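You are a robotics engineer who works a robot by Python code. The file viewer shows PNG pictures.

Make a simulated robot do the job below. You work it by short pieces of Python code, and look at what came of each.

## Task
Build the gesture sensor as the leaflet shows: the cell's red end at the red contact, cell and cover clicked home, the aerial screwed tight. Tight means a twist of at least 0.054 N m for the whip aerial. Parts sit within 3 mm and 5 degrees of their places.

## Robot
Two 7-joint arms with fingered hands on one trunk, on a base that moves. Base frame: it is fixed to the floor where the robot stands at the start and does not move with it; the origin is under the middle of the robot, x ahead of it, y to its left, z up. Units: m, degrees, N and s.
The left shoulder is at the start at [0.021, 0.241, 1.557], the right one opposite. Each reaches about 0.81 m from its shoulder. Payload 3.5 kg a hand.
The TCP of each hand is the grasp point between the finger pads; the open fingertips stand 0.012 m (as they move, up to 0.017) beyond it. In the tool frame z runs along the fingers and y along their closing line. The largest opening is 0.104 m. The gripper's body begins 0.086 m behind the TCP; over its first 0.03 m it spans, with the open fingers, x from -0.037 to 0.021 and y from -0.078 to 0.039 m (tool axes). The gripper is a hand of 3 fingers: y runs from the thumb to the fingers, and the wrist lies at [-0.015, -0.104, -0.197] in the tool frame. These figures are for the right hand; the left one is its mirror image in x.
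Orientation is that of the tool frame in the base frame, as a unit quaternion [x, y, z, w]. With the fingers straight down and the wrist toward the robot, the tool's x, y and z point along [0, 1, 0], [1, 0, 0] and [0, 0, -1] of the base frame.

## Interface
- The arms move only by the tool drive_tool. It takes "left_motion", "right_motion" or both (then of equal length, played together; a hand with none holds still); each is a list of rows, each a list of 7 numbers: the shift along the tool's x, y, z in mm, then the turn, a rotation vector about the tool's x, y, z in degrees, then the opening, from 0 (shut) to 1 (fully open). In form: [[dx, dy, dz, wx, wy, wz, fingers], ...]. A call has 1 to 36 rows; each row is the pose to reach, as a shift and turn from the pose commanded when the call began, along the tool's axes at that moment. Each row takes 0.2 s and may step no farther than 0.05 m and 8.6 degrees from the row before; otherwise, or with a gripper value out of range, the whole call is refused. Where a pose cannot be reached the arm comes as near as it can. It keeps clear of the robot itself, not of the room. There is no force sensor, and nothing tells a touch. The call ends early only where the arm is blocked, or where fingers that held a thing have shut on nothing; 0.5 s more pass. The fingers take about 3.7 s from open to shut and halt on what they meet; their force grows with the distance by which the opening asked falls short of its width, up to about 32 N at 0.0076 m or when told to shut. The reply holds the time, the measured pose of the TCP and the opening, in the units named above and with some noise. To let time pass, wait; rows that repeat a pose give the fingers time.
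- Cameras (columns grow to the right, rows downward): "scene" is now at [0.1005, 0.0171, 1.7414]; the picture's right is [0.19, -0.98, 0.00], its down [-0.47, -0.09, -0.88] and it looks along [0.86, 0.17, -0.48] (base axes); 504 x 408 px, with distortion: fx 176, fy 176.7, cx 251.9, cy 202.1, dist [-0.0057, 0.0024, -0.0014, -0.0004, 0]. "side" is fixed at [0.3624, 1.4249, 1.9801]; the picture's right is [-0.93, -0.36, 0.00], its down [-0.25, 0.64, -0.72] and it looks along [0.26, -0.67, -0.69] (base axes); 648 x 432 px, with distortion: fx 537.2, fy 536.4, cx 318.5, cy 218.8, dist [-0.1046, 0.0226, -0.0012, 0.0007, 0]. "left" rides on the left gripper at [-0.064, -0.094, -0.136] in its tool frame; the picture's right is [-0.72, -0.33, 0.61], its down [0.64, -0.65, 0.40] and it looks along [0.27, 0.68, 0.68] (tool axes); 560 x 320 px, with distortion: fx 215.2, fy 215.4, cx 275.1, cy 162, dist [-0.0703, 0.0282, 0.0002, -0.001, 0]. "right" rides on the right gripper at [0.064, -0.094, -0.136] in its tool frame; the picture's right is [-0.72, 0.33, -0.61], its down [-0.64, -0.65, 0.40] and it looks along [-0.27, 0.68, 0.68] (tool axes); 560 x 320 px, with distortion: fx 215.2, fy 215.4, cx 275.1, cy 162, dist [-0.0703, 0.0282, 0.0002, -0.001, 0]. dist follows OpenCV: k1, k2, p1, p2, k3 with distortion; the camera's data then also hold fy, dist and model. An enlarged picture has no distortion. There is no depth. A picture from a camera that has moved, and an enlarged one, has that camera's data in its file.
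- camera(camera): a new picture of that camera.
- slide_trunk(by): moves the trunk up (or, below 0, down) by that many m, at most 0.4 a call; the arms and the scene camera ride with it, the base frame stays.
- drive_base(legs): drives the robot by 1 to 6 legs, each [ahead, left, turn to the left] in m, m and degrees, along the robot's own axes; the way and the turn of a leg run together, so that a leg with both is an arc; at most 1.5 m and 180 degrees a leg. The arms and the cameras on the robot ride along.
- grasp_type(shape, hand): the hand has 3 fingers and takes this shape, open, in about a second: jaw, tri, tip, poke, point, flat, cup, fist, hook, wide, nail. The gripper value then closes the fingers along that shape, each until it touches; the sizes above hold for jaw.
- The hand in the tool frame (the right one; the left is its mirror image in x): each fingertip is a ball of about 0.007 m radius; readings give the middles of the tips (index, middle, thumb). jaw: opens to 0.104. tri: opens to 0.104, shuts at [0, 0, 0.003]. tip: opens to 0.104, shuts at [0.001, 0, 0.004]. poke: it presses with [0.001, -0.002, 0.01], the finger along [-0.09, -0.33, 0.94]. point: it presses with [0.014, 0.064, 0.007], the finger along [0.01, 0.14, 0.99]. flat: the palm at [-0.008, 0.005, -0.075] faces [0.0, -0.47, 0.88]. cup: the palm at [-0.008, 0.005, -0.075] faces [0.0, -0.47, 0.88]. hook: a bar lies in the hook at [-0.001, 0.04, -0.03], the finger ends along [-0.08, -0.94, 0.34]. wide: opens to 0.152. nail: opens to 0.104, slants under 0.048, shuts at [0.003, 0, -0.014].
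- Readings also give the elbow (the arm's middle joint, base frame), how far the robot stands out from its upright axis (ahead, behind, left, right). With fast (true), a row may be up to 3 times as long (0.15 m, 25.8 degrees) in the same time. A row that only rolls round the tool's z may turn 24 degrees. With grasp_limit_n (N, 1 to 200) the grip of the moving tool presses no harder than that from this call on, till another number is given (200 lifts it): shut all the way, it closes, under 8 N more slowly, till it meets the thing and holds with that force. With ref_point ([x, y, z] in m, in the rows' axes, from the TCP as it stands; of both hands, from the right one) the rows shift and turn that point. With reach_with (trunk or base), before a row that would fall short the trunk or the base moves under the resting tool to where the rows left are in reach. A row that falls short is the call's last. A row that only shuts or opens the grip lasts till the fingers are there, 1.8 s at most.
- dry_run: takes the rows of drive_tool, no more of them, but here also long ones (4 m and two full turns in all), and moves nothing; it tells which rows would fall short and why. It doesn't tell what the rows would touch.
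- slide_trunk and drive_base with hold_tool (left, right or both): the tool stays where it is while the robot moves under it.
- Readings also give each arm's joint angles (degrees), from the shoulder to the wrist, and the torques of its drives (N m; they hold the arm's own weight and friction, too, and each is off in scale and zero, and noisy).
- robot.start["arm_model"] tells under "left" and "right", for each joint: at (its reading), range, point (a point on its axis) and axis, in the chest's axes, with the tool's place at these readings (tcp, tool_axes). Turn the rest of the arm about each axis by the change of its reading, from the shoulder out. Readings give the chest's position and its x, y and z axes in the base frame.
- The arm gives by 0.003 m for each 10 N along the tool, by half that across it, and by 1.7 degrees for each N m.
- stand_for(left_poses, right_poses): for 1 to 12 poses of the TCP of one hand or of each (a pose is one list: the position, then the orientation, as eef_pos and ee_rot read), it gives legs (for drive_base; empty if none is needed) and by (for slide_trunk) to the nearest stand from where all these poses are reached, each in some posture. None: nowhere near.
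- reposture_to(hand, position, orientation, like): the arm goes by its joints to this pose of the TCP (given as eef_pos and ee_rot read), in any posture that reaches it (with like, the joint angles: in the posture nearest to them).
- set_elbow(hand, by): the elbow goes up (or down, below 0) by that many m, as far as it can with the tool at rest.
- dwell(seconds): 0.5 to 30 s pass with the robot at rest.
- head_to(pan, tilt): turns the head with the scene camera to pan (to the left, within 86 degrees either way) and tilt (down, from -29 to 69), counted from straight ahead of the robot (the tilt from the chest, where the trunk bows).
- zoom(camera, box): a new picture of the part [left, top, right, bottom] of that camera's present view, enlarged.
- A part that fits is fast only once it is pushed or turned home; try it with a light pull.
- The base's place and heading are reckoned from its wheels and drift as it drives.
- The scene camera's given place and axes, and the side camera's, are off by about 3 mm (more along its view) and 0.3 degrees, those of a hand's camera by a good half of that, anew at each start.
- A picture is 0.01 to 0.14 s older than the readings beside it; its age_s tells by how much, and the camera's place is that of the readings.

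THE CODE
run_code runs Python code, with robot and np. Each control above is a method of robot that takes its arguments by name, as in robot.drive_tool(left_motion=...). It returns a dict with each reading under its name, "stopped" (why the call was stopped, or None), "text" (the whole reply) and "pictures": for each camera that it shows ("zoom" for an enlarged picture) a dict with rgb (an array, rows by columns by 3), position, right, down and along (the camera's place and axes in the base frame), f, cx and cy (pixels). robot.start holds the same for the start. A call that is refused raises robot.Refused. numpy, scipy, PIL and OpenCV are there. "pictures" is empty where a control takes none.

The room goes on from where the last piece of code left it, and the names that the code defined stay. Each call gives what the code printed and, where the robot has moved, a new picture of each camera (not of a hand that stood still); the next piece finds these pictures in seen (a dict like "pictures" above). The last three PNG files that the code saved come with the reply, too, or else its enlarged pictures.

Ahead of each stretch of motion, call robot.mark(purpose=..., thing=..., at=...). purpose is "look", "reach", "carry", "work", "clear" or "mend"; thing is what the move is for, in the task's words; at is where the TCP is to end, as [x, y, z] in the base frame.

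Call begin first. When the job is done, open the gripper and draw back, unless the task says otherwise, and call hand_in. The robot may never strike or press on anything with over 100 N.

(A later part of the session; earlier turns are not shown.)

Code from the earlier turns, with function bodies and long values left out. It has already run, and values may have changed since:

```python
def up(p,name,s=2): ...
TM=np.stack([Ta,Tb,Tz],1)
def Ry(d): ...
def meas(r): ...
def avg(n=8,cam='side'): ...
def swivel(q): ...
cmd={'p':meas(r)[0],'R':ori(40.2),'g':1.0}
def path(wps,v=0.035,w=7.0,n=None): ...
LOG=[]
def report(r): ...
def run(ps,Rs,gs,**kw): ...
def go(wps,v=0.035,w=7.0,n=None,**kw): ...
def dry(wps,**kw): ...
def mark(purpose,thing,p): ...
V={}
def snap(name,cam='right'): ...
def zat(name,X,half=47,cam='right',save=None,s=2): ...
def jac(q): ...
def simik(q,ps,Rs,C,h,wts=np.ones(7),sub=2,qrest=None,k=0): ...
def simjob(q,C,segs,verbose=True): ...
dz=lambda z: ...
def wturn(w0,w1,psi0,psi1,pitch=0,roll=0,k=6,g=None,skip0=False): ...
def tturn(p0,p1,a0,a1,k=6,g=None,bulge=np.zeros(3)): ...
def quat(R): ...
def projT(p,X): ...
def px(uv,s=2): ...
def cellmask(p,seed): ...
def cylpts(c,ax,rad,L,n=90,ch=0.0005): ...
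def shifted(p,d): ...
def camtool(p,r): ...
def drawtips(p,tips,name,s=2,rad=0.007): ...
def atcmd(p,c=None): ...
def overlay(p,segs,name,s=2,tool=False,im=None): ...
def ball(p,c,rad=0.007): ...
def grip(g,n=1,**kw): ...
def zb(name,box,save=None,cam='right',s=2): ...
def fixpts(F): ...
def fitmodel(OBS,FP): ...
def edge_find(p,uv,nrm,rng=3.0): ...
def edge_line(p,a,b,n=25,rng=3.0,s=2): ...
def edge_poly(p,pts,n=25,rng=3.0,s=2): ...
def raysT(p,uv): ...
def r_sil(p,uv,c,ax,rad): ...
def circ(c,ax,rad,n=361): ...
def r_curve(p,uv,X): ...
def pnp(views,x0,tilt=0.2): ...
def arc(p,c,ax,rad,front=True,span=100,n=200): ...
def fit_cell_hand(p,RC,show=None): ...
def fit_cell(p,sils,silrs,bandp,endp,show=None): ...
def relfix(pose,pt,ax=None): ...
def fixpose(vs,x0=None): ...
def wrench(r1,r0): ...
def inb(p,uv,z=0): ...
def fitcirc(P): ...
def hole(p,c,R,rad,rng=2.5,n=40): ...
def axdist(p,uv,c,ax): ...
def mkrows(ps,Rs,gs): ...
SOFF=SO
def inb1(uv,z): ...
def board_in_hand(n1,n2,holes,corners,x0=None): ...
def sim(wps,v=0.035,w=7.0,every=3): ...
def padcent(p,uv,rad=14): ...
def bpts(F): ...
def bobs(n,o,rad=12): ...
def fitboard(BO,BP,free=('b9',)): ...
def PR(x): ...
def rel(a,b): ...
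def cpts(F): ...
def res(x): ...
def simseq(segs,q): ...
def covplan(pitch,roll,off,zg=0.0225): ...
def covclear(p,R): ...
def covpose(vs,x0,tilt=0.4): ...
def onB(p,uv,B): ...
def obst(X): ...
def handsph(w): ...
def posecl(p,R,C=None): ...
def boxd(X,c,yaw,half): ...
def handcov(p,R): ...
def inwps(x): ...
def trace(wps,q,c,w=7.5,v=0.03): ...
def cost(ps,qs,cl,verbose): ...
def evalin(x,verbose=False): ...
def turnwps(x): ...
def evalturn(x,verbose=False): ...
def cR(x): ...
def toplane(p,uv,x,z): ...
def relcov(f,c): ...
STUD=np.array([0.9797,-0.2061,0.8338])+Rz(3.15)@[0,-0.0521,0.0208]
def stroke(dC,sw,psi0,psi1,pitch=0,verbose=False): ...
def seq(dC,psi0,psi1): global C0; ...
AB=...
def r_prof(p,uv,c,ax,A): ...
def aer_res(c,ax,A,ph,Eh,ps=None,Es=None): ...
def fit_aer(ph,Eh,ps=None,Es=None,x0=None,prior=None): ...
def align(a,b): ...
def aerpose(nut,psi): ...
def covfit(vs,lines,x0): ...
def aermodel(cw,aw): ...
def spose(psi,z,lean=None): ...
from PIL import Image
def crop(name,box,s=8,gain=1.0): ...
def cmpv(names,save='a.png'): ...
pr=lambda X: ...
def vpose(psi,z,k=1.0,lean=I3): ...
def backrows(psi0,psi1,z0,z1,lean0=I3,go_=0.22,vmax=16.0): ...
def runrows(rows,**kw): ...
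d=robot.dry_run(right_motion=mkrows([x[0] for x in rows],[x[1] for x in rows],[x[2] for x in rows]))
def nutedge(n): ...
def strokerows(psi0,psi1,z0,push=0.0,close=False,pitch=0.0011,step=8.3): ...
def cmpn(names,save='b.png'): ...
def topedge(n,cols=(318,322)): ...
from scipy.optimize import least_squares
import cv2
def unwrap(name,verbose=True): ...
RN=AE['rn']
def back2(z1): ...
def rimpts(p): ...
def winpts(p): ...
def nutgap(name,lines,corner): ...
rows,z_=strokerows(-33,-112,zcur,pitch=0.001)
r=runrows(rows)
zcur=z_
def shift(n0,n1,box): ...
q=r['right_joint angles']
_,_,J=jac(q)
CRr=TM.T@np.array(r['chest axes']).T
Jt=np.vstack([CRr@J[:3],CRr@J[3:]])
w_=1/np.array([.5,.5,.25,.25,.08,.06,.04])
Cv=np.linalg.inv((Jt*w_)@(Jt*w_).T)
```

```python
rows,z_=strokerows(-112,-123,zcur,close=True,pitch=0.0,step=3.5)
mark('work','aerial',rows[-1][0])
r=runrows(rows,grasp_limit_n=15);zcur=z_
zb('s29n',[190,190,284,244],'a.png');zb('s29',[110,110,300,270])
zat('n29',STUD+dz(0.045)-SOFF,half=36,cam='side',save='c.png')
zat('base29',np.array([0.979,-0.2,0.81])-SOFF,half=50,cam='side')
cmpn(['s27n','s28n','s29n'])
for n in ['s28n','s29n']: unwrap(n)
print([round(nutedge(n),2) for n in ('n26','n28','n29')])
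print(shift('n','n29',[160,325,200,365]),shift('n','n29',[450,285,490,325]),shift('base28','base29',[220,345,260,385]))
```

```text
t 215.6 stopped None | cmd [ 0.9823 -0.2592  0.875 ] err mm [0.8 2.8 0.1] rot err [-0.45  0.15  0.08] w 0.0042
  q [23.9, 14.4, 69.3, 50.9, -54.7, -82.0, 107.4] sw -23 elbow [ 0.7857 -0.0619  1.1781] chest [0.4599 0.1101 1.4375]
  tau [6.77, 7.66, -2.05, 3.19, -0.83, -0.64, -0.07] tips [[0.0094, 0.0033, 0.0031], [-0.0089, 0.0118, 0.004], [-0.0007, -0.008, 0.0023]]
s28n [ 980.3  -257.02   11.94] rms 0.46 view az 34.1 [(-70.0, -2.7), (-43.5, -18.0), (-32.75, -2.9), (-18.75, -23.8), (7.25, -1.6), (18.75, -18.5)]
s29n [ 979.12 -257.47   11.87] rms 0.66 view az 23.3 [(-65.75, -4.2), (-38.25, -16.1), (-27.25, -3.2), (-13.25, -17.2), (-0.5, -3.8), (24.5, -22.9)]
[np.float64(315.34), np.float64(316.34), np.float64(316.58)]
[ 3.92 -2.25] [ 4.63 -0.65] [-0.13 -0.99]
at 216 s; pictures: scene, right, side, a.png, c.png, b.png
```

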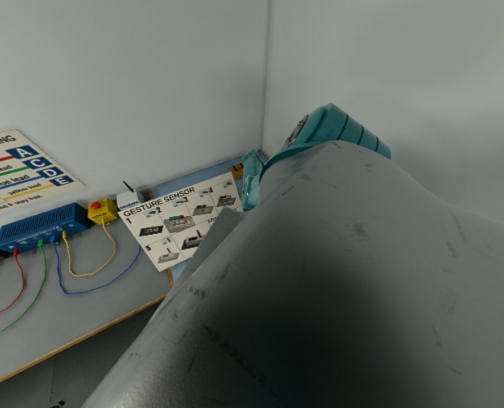

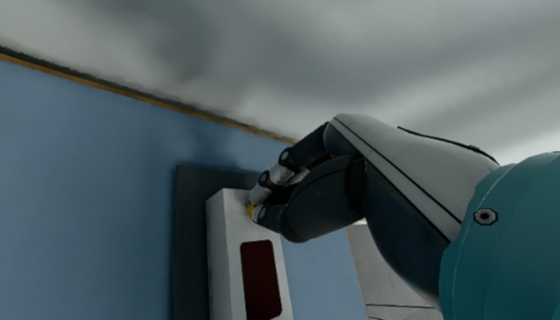

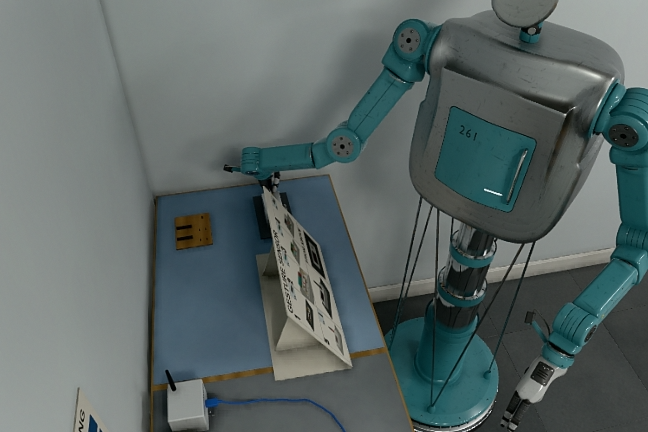

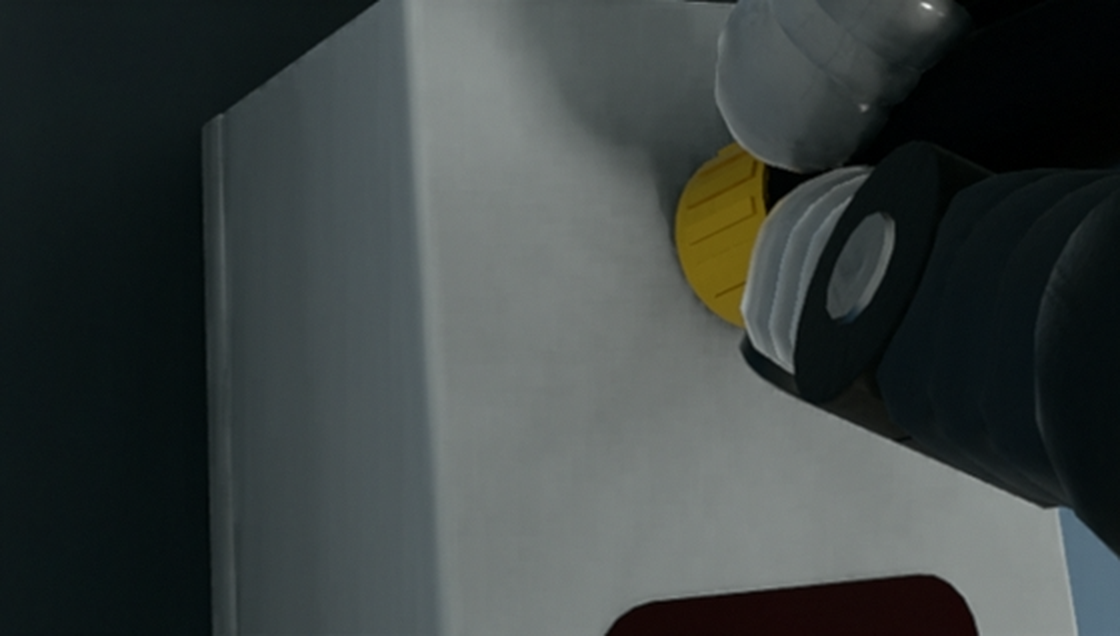

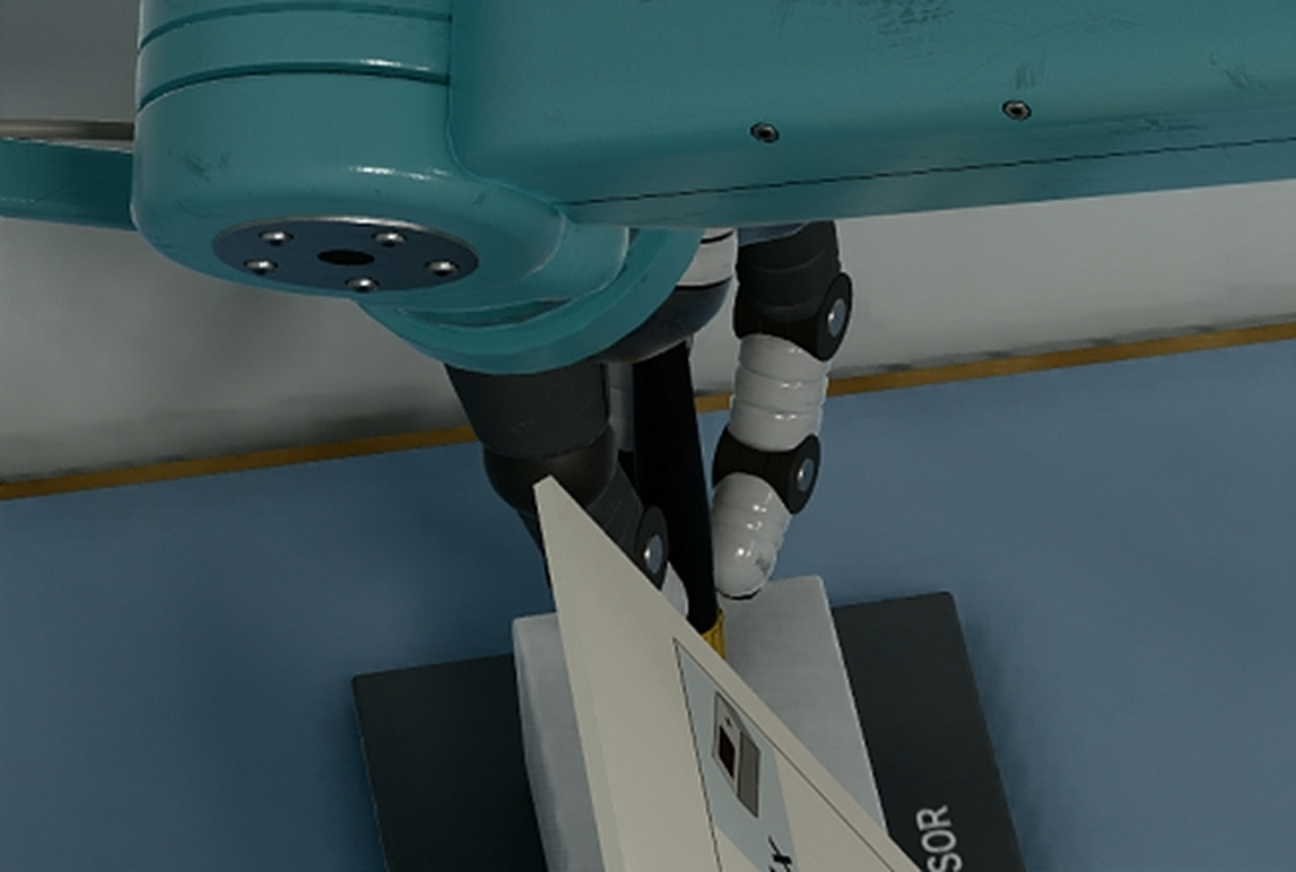

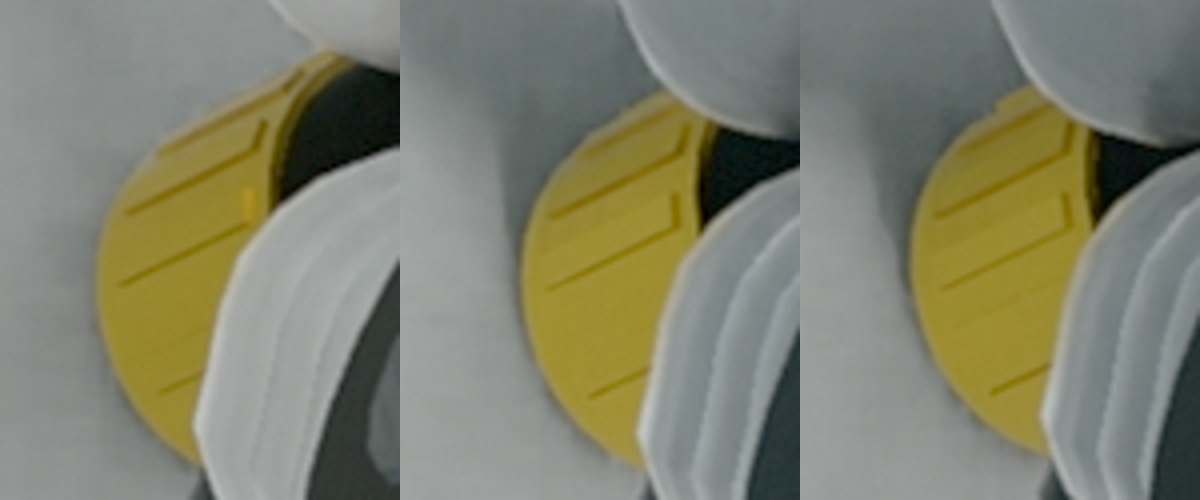

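```python
rows=[(*vpose(-123,zcur-0.001),0.0),(*vpose(-124,zcur-0.002),0.0)]+[(*vpose(a,zcur-0.002),0.0) for a in (-126.5,-129.5,-132.5,-135,-137)]
mark('work','aerial',rows[-1][0])
r=runrows(rows,grasp_limit_n=22);zcur-=0.002;rtight=r
zb('s30n',[190,190,284,244],'a.png');zb('s30',[110,110,300,270]);zb('s30w',[0,40,240,177]);zb('s30r',[300,180,480,283])
zat('n30',STUD+dz(0.045)-SOFF,half=36,cam='side',save='c.png')
zat('base30',np.array([0.979,-0.2,0.81])-SOFF,half=50,cam='side')
cmpn(['s28n','s29n','s30n'])
for n in ['s29n','s30n']: unwrap(n)
print(shift('n29','n30',[160,325,200,365]),shift('n29','n30',[450,285,490,325]),shift('base29','base30',[220,345,260,385]))
```

```text
t 217.3 stopped None | cmd [ 0.9824 -0.2597  0.873 ] err mm [1.7 5.2 1.1] rot err [ 0.06  0.25 -0.06] w 0.0027
  q [28.4, 21.7, 72.2, 37.4, -55.4, -85.3, 121.2] sw -27 elbow [ 0.8193 -0.0802  1.199 ] chest [0.4608 0.1115 1.4378]
  tau [5.7, 9.49, -2.07, 3.65, -1.35, -0.53, 0.1] tips [[0.0094, 0.0033, 0.0031], [-0.0101, 0.002, -0.0002], [0.0003, -0.0029, -0.0008]]
s29n [ 979.12 -257.47   11.87] rms 0.66 view az 23.3 [(-65.75, -4.2), (-38.25, -16.1), (-27.25, -3.2), (-13.25, -17.2), (-0.5, -3.8), (24.5, -22.9)]
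s30n [ 977.24 -263.48    7.64] rms 3.81 view az 12.5 [(-23.5, -20.7), (-17.0, -3.0), (-4.5, -11.9), (5.75, -4.0), (19.0, -9.6), (34.0, -14.0)]
[ 9.77 -8.14] [10.18 -3.64] [-1.79 -5.48]
at 217 s; pictures: scene, right, side, a.png, c.png, b.png
```

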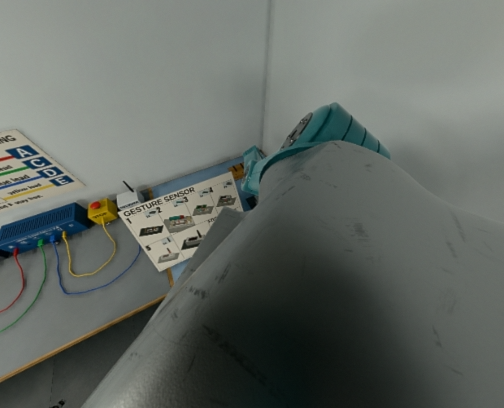

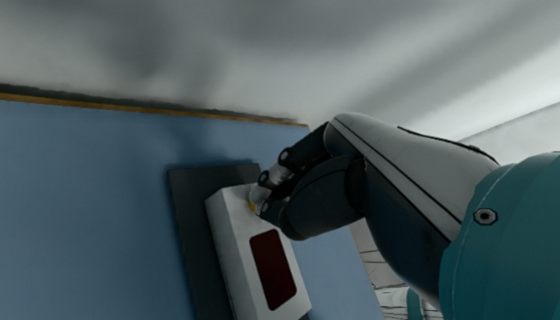

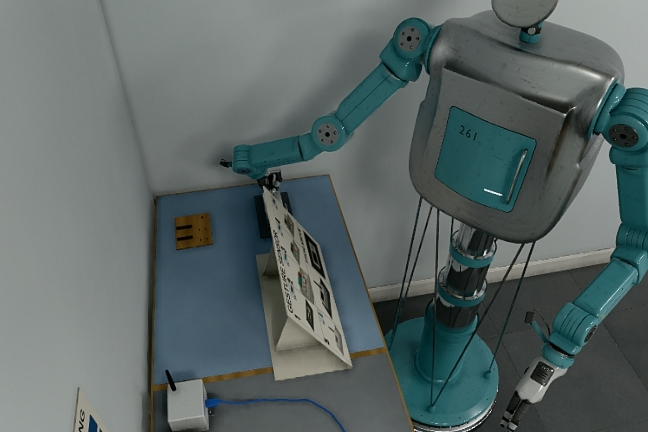

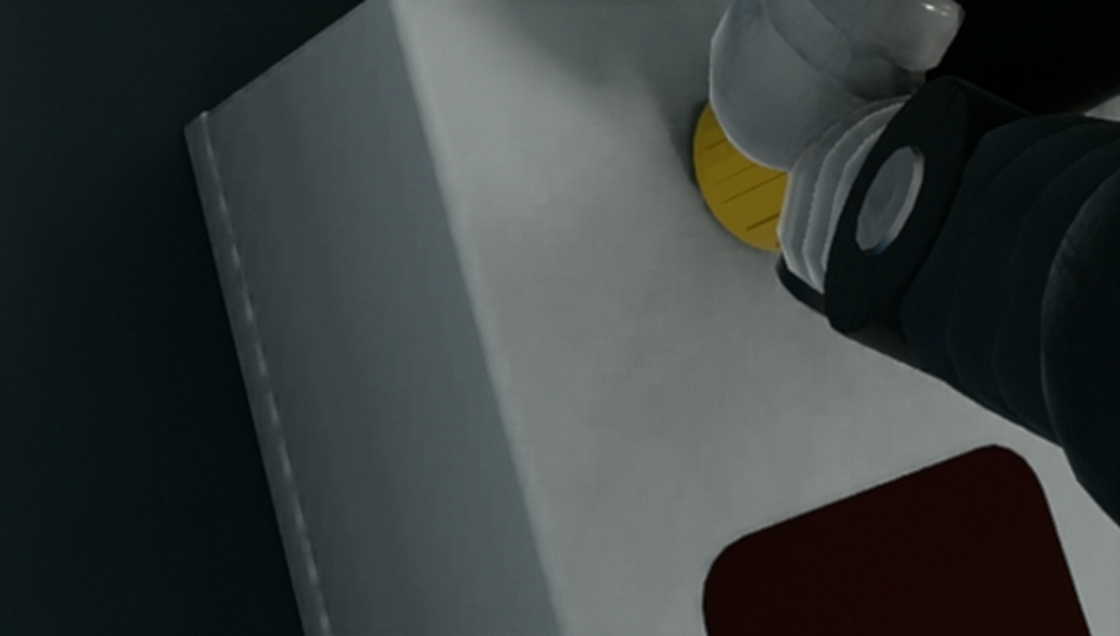

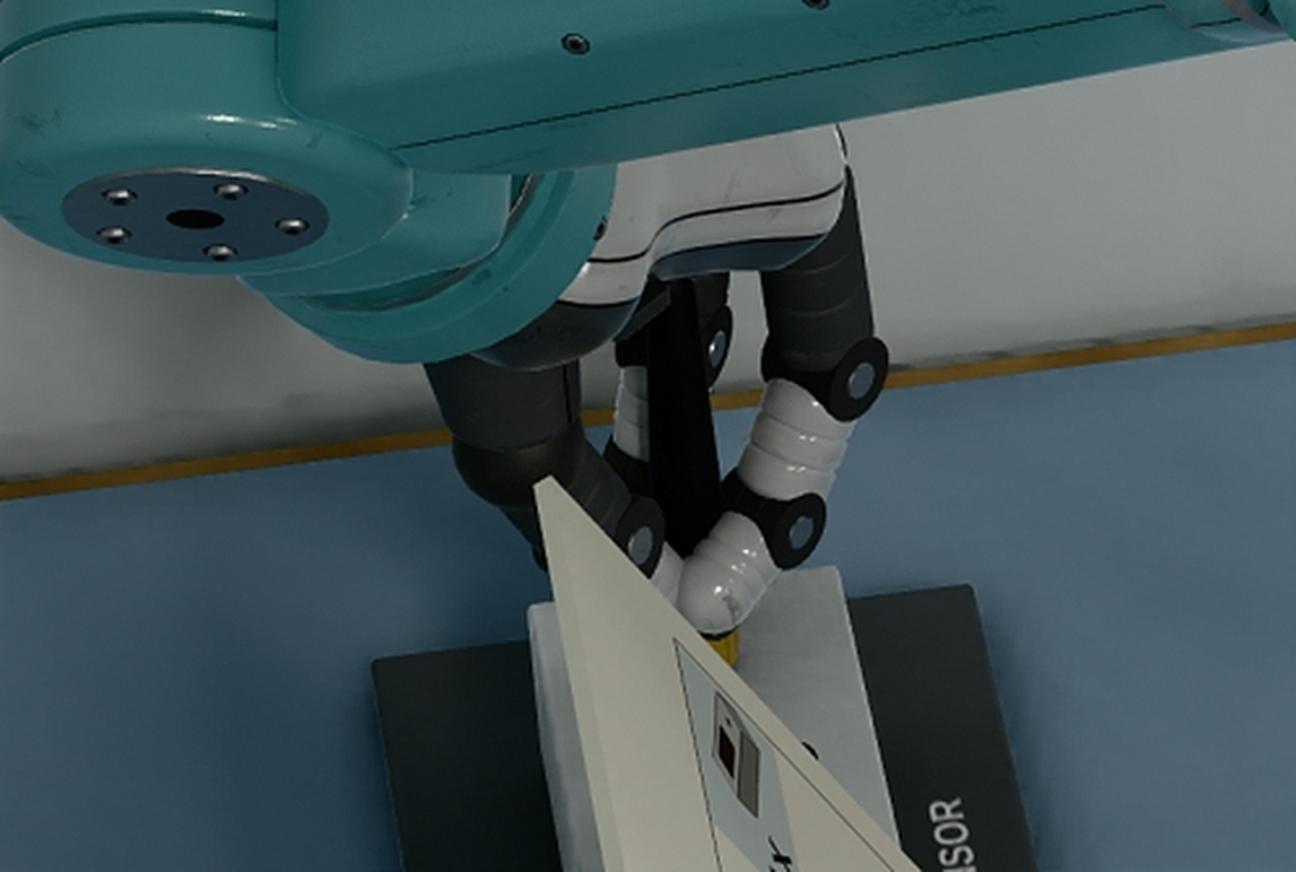

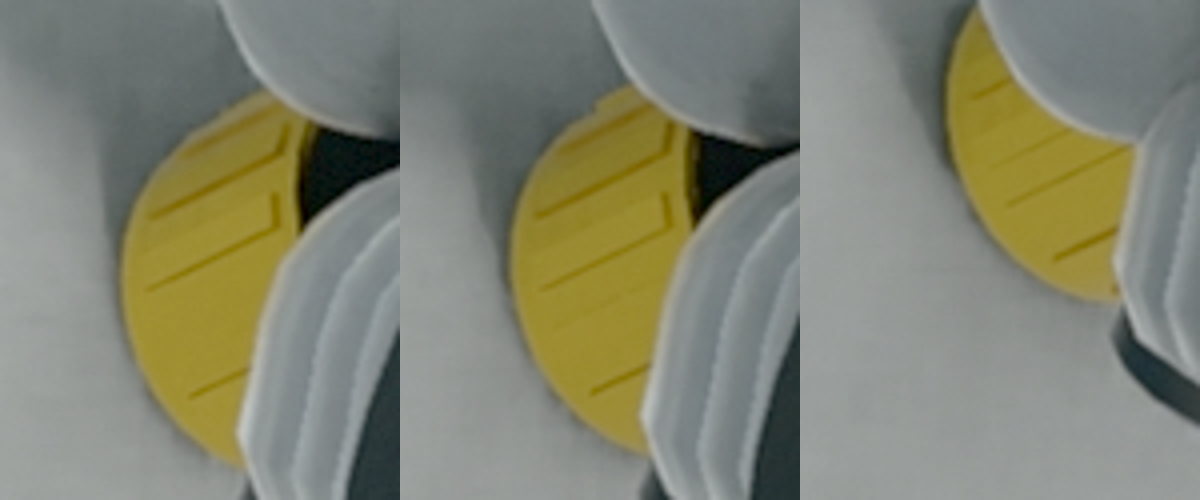

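```python
ref=[r_ for c_,r_ in LOG if abs(c_['p'][0]-0.9824)<2e-4 and abs(c_['p'][1]+0.2598)<1e-4 and c_['p'][2]>0.875 and c_['p'][2]<0.88 and c_['g']==0]
print(len(ref))
r140=dict(ref[-1]);r140['right_joint torques']=np.mean([x['right_joint torques'] for x in ref],0)
print(wrench(r,r140))
def bright(p,save,s=2,gam=0.55):
    a=np.clip((p['rgb']/255.)**gam*280,0,255).astype(np.uint8);Image.fromarray(a).resize((a.shape[1]*s,a.shape[0]*s),Image.BICUBIC).save(save)
bright(zb('s30a',AB),'a.png')
bright(zat('n30z',STUD+dz(0.03)-SOFF,half=20,cam='side'),'c.png')
print(r['text'])
```

```text
7
(array([ 0.4335,  5.6938, -0.5475]), array([-0.2542, -0.9594, -0.089 ,  0.3049,  0.031 , -0.0154,  0.0851]))
time_s: 217.3
left_eef_pos: [0.1486, 0.7746, 0.9096]
left_ee_rot: [0.158, 0.987, 0.0, -0.001]
left_width: 0.1033
left_shape: jaw
left_fingertips: [[-0.0057, 0.0572, 0.0026], [0.0115, 0.0593, 0.004], [-0.0001, -0.0582, 0.0025]]
left_joint angles: [-13.1, 24.3, -5.8, 101.4, 14.0, -47.9, 13.4]
left_joint torques: [3.6, 3.64, 2.64, 5.79, 0.02, 0.66, -0.02]
left_elbow: [-0.0179, 0.4295, 1.1635]
right_eef_pos: [0.9694, 0.3056, 0.8741]
right_ee_rot: [0.991, -0.131, -0.002, 0.001]
right_width: 0.0027
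right_shape: tri
right_fingertips: [[0.0094, 0.0033, 0.0031], [-0.0101, 0.002, -0.0002], [0.0003, -0.0029, -0.0008]]
right_joint angles: [28.4, 21.7, 72.2, 37.4, -55.4, -85.3, 121.2]
right_joint torques: [5.7, 9.49, -2.07, 3.65, -1.35, -0.53, 0.1]
right_elbow: [0.7373, 0.3661, 1.199]
right joints allow a turn about the tool's z of: [10.0, -140.0]
trunk travel left (down, up): [-0.531, 0.223]
robot x, y, heading: [0.3336, 0.3333, 71.9]
stands out: [0.44, 0.24, 0.427, 0.692]
chest position: [0.3317, 0.3388, 1.4378]
chest axes: [[0.3104, 0.9505, -0.016], [-0.9506, 0.3104, -0.0001], [0.0049, 0.0152, 0.9999]]
head pan, tilt: [-66.1, 56.0]
at 217 s; pictures: a.png, c.png
```

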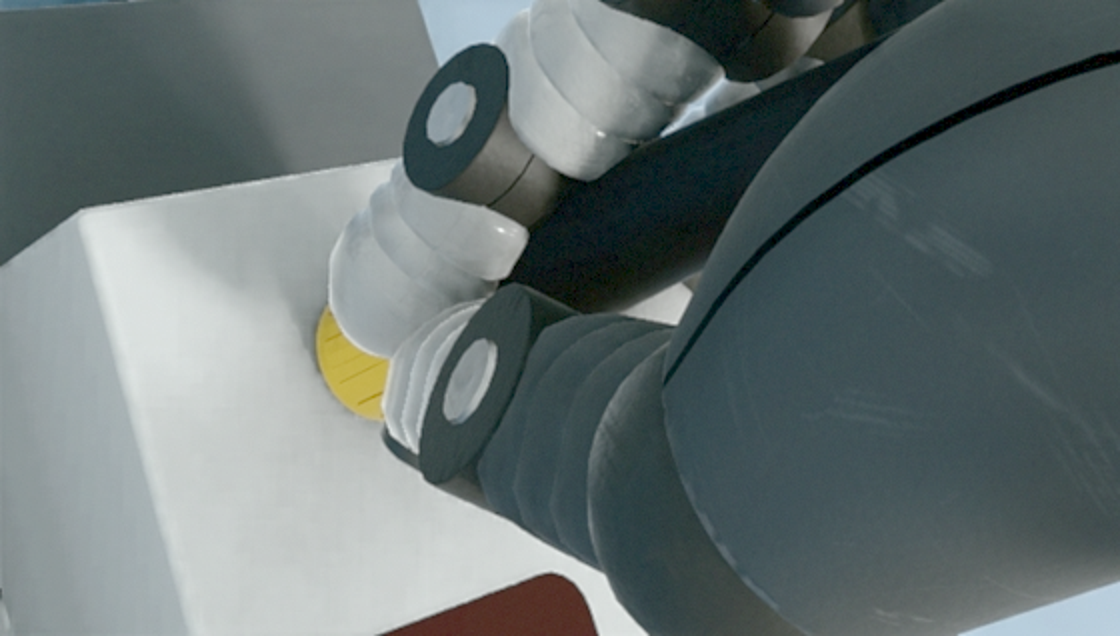

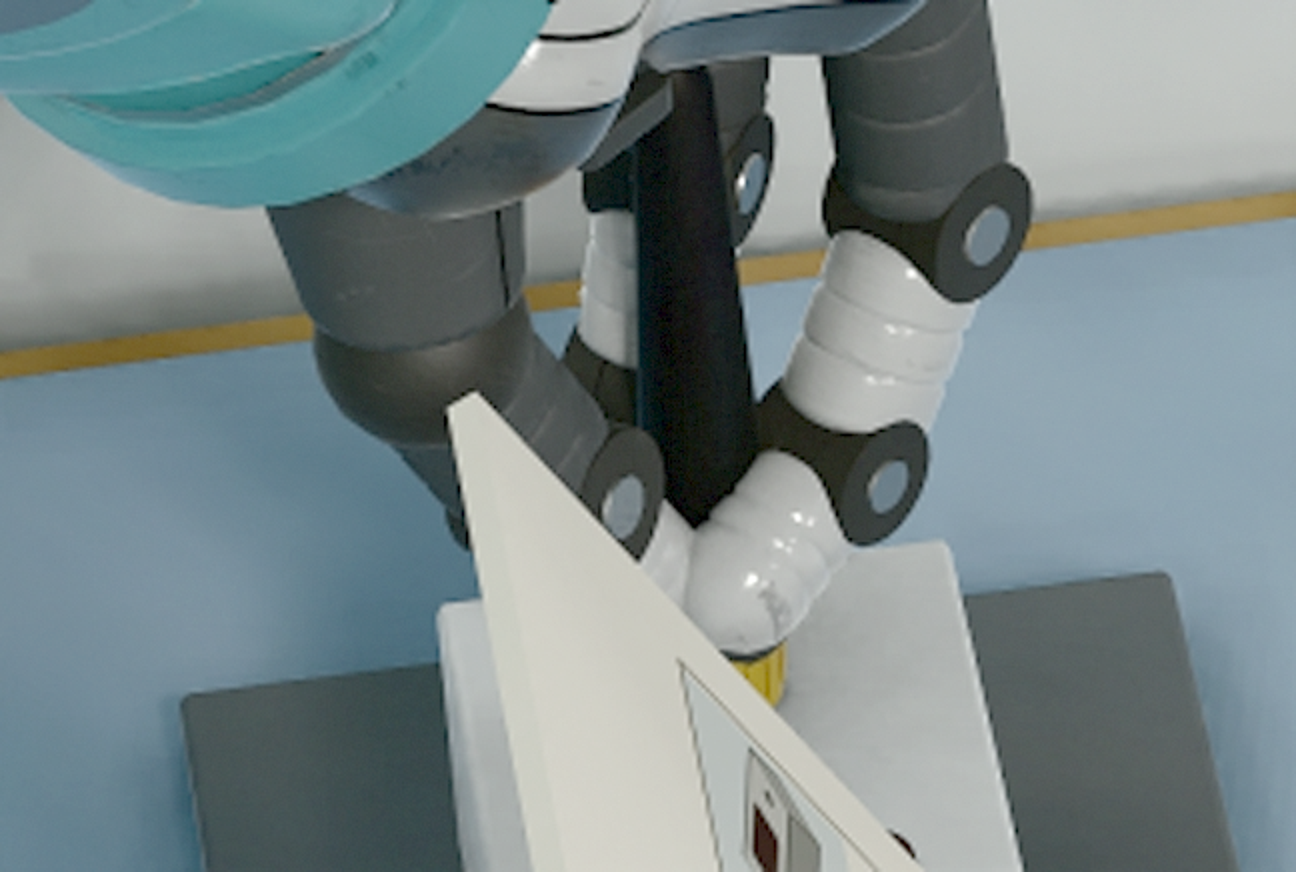

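```python
p0=cmd['p'].copy();R0=cmd['R'].copy()
prof=[(2,0),(4,0),(5.5,0.28),(7,0.28),(8.2,0.28),(9,0.28),(9,0.28)]
rows=[(p0-dz(a/1000),R0,g) for a,g in prof]
mark('mend','aerial',rows[-1][0])
r=runrows(rows)
print(wrench(r,r140))
bright(zb('s31a',AB),'a.png');zb('s31n',[190,190,284,244],'b.png')
zat('n31',STUD+dz(0.045)-SOFF,half=36,cam='side',save='c.png')
zat('base31',np.array([0.979,-0.2,0.81])-SOFF,half=50,cam='side')
```

```text
t 219.2 stopped None | cmd [ 0.9824 -0.2597  0.864 ] err mm [4.2 5.6 7.9] rot err [-0.52  0.28 -0.29] w 0.0324
  q [29.4, 23.9, 71.6, 32.0, -56.0, -83.9, 124.3] sw -27 elbow [ 0.83   -0.0888  1.2067] chest [0.4603 0.1134 1.4363]
  tau [-2.24, 6.12, 0.76, 0.26, -0.79, -0.04, -0.12] tips [[0.01, 0.0241, 0.004], [-0.0109, 0.023, 0.0032], [-0.0005, -0.023, 0.0035]]
(array([ 4.6234, 12.4704, 20.6695]), array([-0.7225, -0.0963,  0.4277,  0.7564,  0.0386,  0.0082, -0.1018]))
at 219 s; pictures: scene, right, side, a.png, b.png, c.png
```

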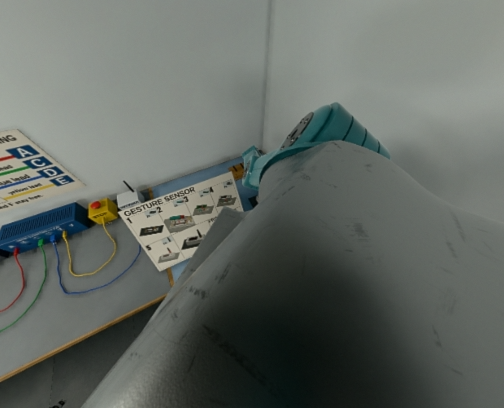

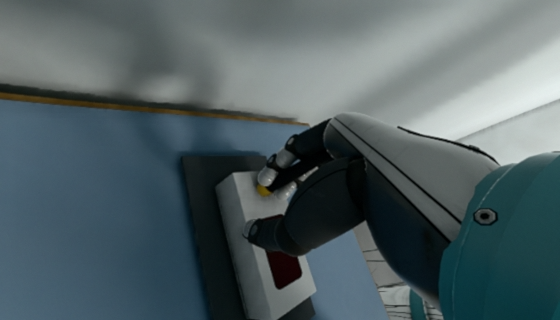

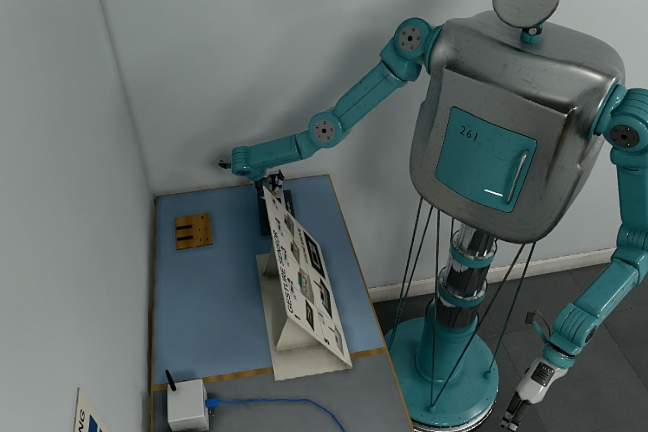

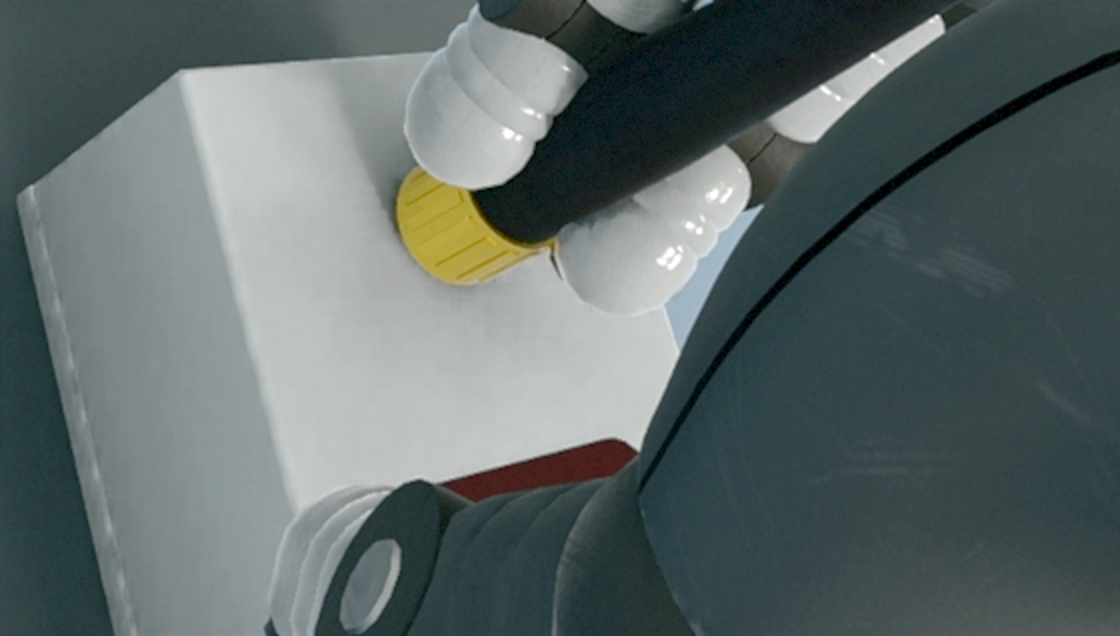

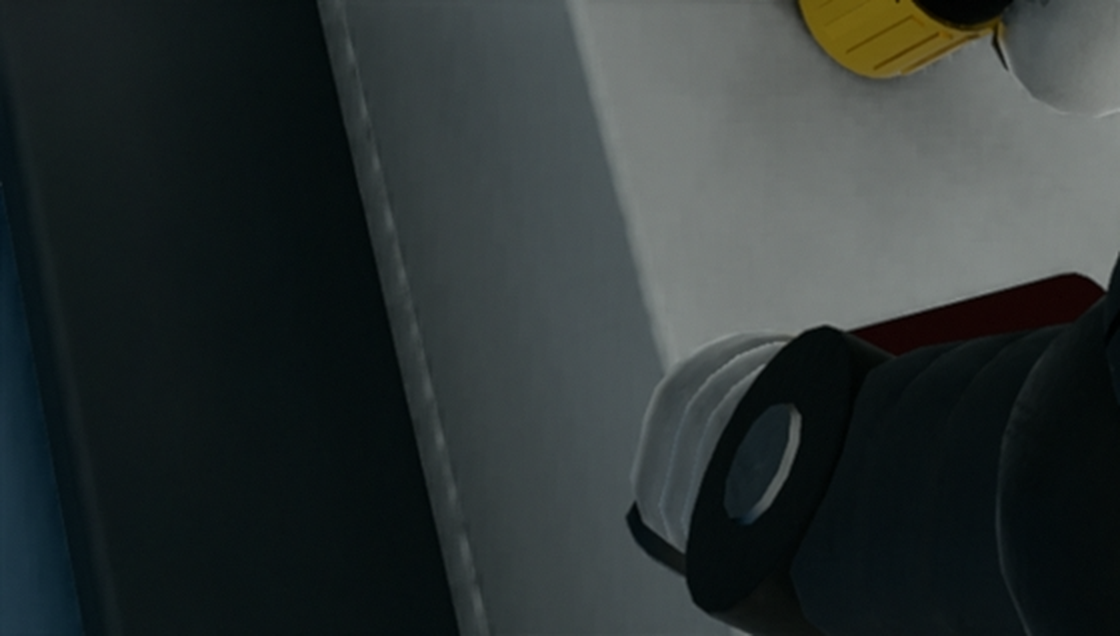

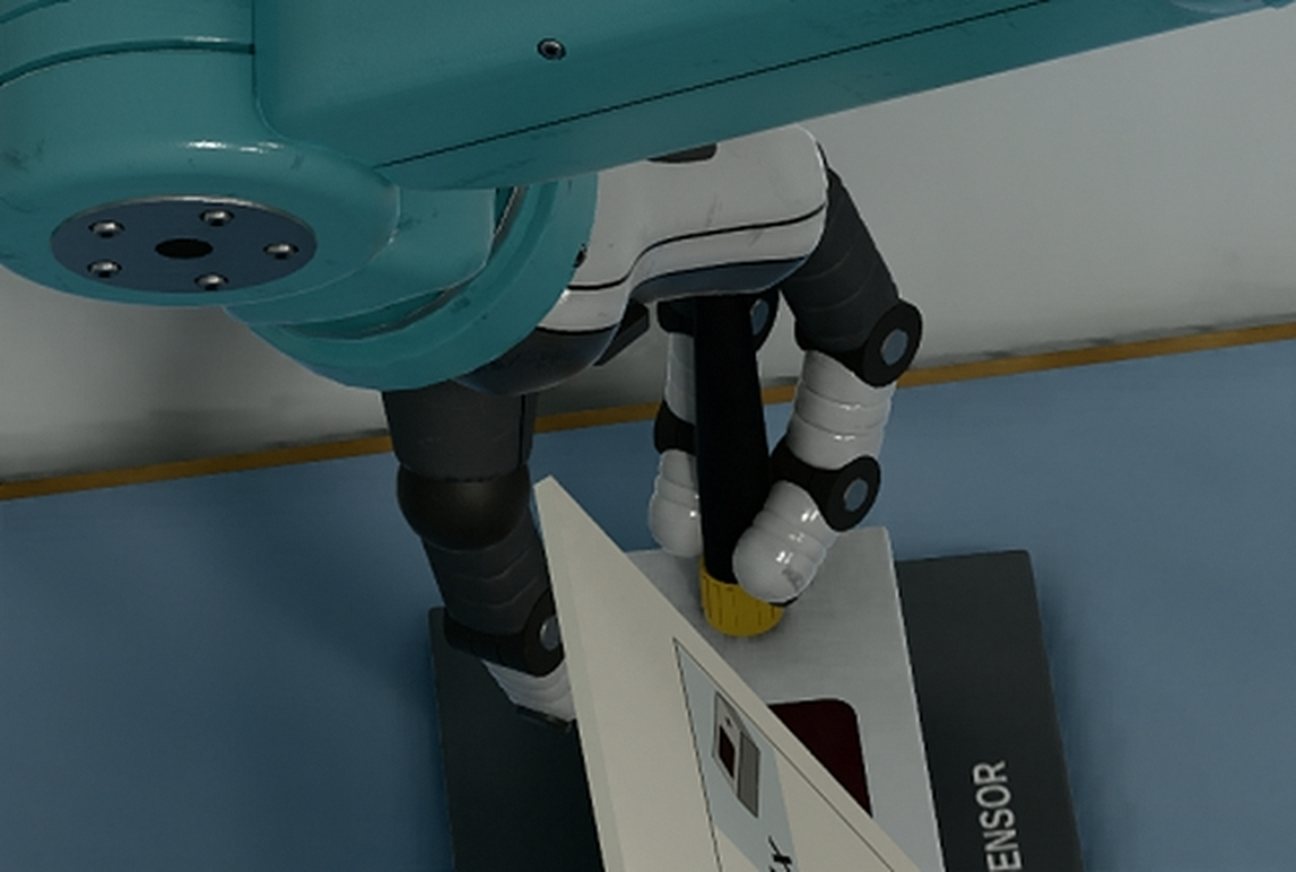

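```python
pm,Rm=meas(r)
# nut position from the hand picture (camera's own pose data), in the tool frame
def nutxy(p,z=0.8475,pose=None):
    im=p['rgb'].astype(float);d=im[...,0]-im[...,2];m=((d>40)&(im[...,0]>60)).astype(np.uint8)
    c=max(cv2.findContours(m,cv2.RETR_EXTERNAL,cv2.CHAIN_APPROX_NONE)[0],key=cv2.contourArea)[:,0].astype(float)
    i0=np.argmin(c[:,0]);i1=np.argmax(c[:,1]);L=c[(c[:,1]>=c[i0,1])&(c[:,0]<=c[i1,0])]
    o,dd=raysT(p,L);Q=o+dd*((z-o[2])/dd[:,2])[:,None]
    cam=o[:2];st=Q[:,:2].mean(0);st=st+(st-cam)/np.linalg.norm(st-cam)*0.006
    s=least_squares(lambda x:np.linalg.norm(Q[:,:2]-x,axis=1)-RN,st,x_scale=0.001)
    return np.r_[s.x,z]
for nm,rr_ in (('s27n',LOG[-5][1]),('s29n',LOG[-3][1]),('s30a',LOG[-2][1]),('s31a',LOG[-1][1])):
    X=nutxy(V[nm]);pm,Rm=meas(rr_);print(nm,rr_['time_s'],X,np.round(Rm.T@(X-pm)*1000,1),rr_['right_fingertips'])
bright(zat('n31z',STUD+dz(0.03)-SOFF+np.array([-0.012,-0.01,0]),half=20,cam='side'),'c.png')
up(V['base31'],'b.png',2)
```

```text
s27n 211.3 [ 0.982  -0.2578  0.8475] [-0.5  2.6 28.7] [[0.0078, 0.0076, 0.0039], [-0.0091, 0.0111, 0.0031], [-0.0003, -0.01, 0.0012]]
s29n 215.6 [ 0.978  -0.2577  0.8475] [-3.6  3.6 27.6] [[0.0094, 0.0033, 0.0031], [-0.0089, 0.0118, 0.004], [-0.0007, -0.008, 0.0023]]
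s30a 217.3 [ 0.9739 -0.2585  0.8475] [-3.9 10.1 26.6] [[0.0094, 0.0033, 0.0031], [-0.0101, 0.002, -0.0002], [0.0003, -0.0029, -0.0008]]
s31a 219.2 [ 0.9661 -0.2726  0.8475] [-0.5 27.4 24.7] [[0.01, 0.0241, 0.004], [-0.0109, 0.023, 0.0032], [-0.0005, -0.023, 0.0035]]
at 219 s; pictures: c.png, b.png
```

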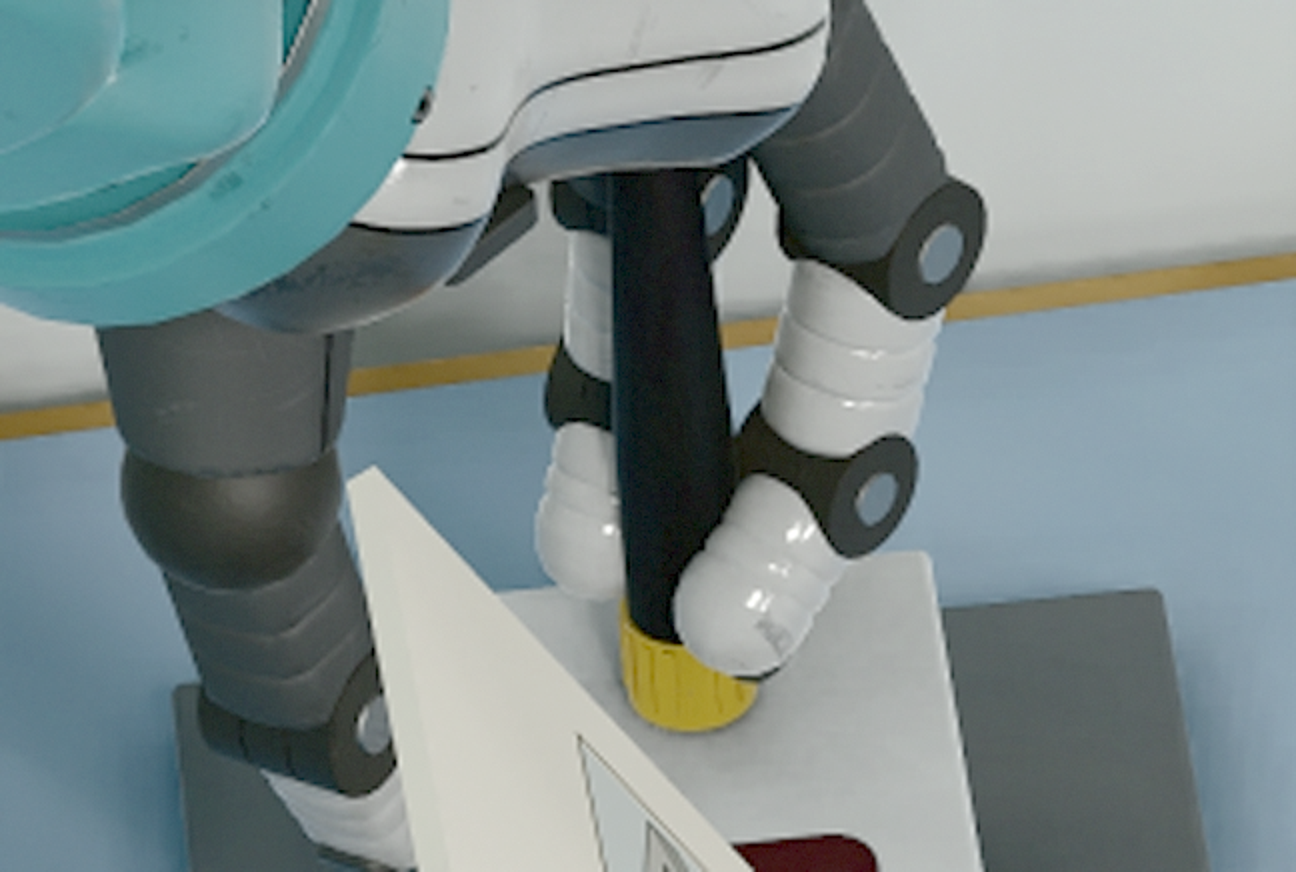

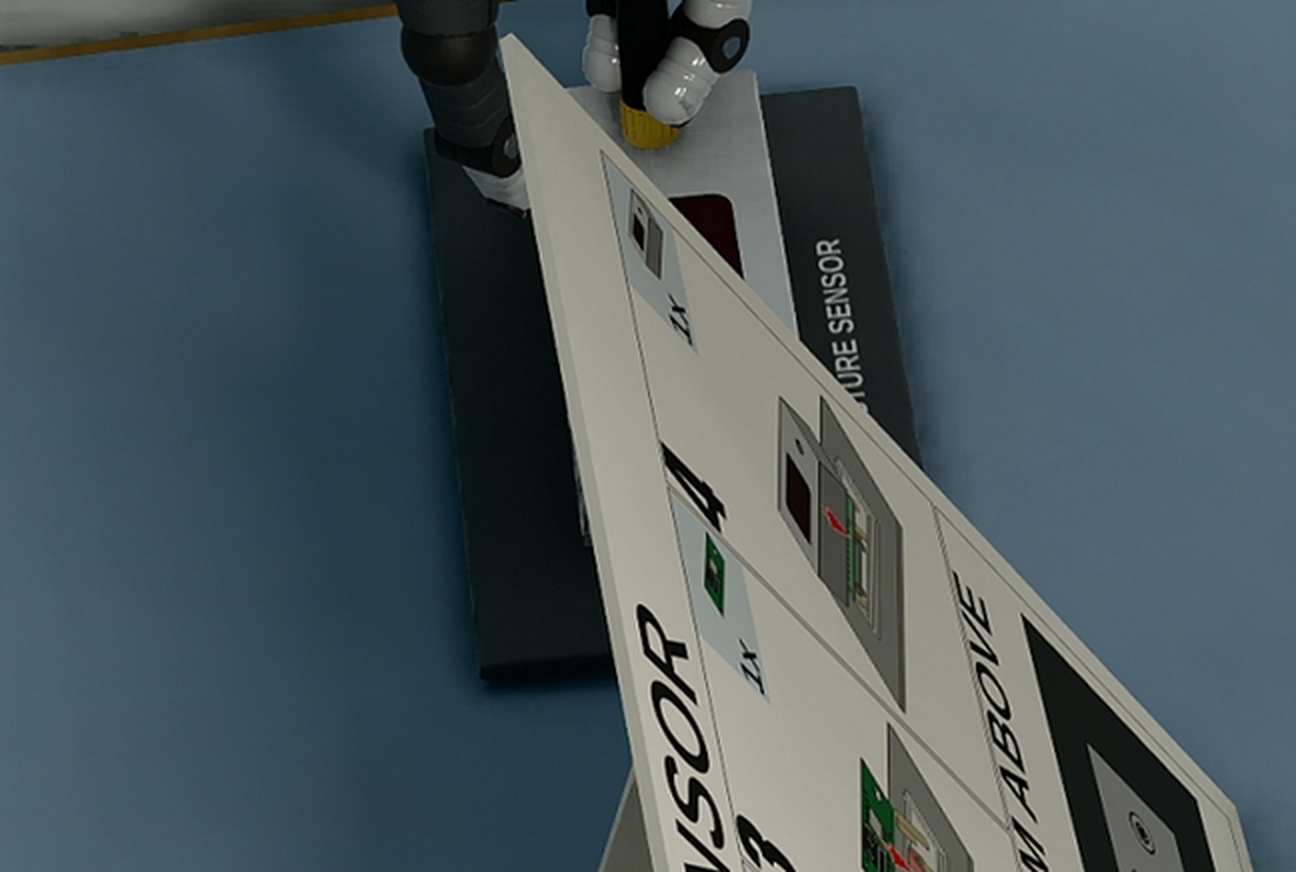

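```python
mark('mend','aerial',cmd['p'])
r=grip(0.45,grasp_limit_n=200)
print(wrench(r,r140))
bright(zb('s32a',[215,150,335,220]),'a.png')
zat('n32',STUD+dz(0.045)-SOFF,half=36,cam='side',save='c.png')
zat('base32',np.array([0.979,-0.2,0.81])-SOFF,half=50,cam='side',save='b.png')
X=nutxy(V['s32a']);pm,Rm=meas(r);print(X,np.round(Rm.T@(X-pm)*1000,1))
```

```text
t 220.4 stopped None | cmd [ 0.9824 -0.2597  0.864 ] err mm [-0.8  2.7 -0.5] rot err [-0.34  0.13 -0.06] w 0.0541
  q [28.5, 24.1, 72.0, 31.2, -55.4, -82.7, 124.3] sw -27 elbow [ 0.8265 -0.0932  1.2055] chest [0.4611 0.1117 1.4355]
  tau [7.62, 7.66, -2.32, 3.26, -0.29, -0.19, -0.19] tips [[0.0066, 0.0358, 0.0039], [-0.0073, 0.0356, 0.0055], [0.0003, -0.032, 0.0038]]
(array([-2.226 ,  1.1785,  0.6122]), array([-0.9546, -0.5684, -0.1896,  0.5811,  0.0263,  0.0071, -0.0811]))
[ 0.9666 -0.2704  0.8475] [-0.4 20.  16.1]
at 220 s; pictures: scene, right, side, a.png, c.png, b.png
```

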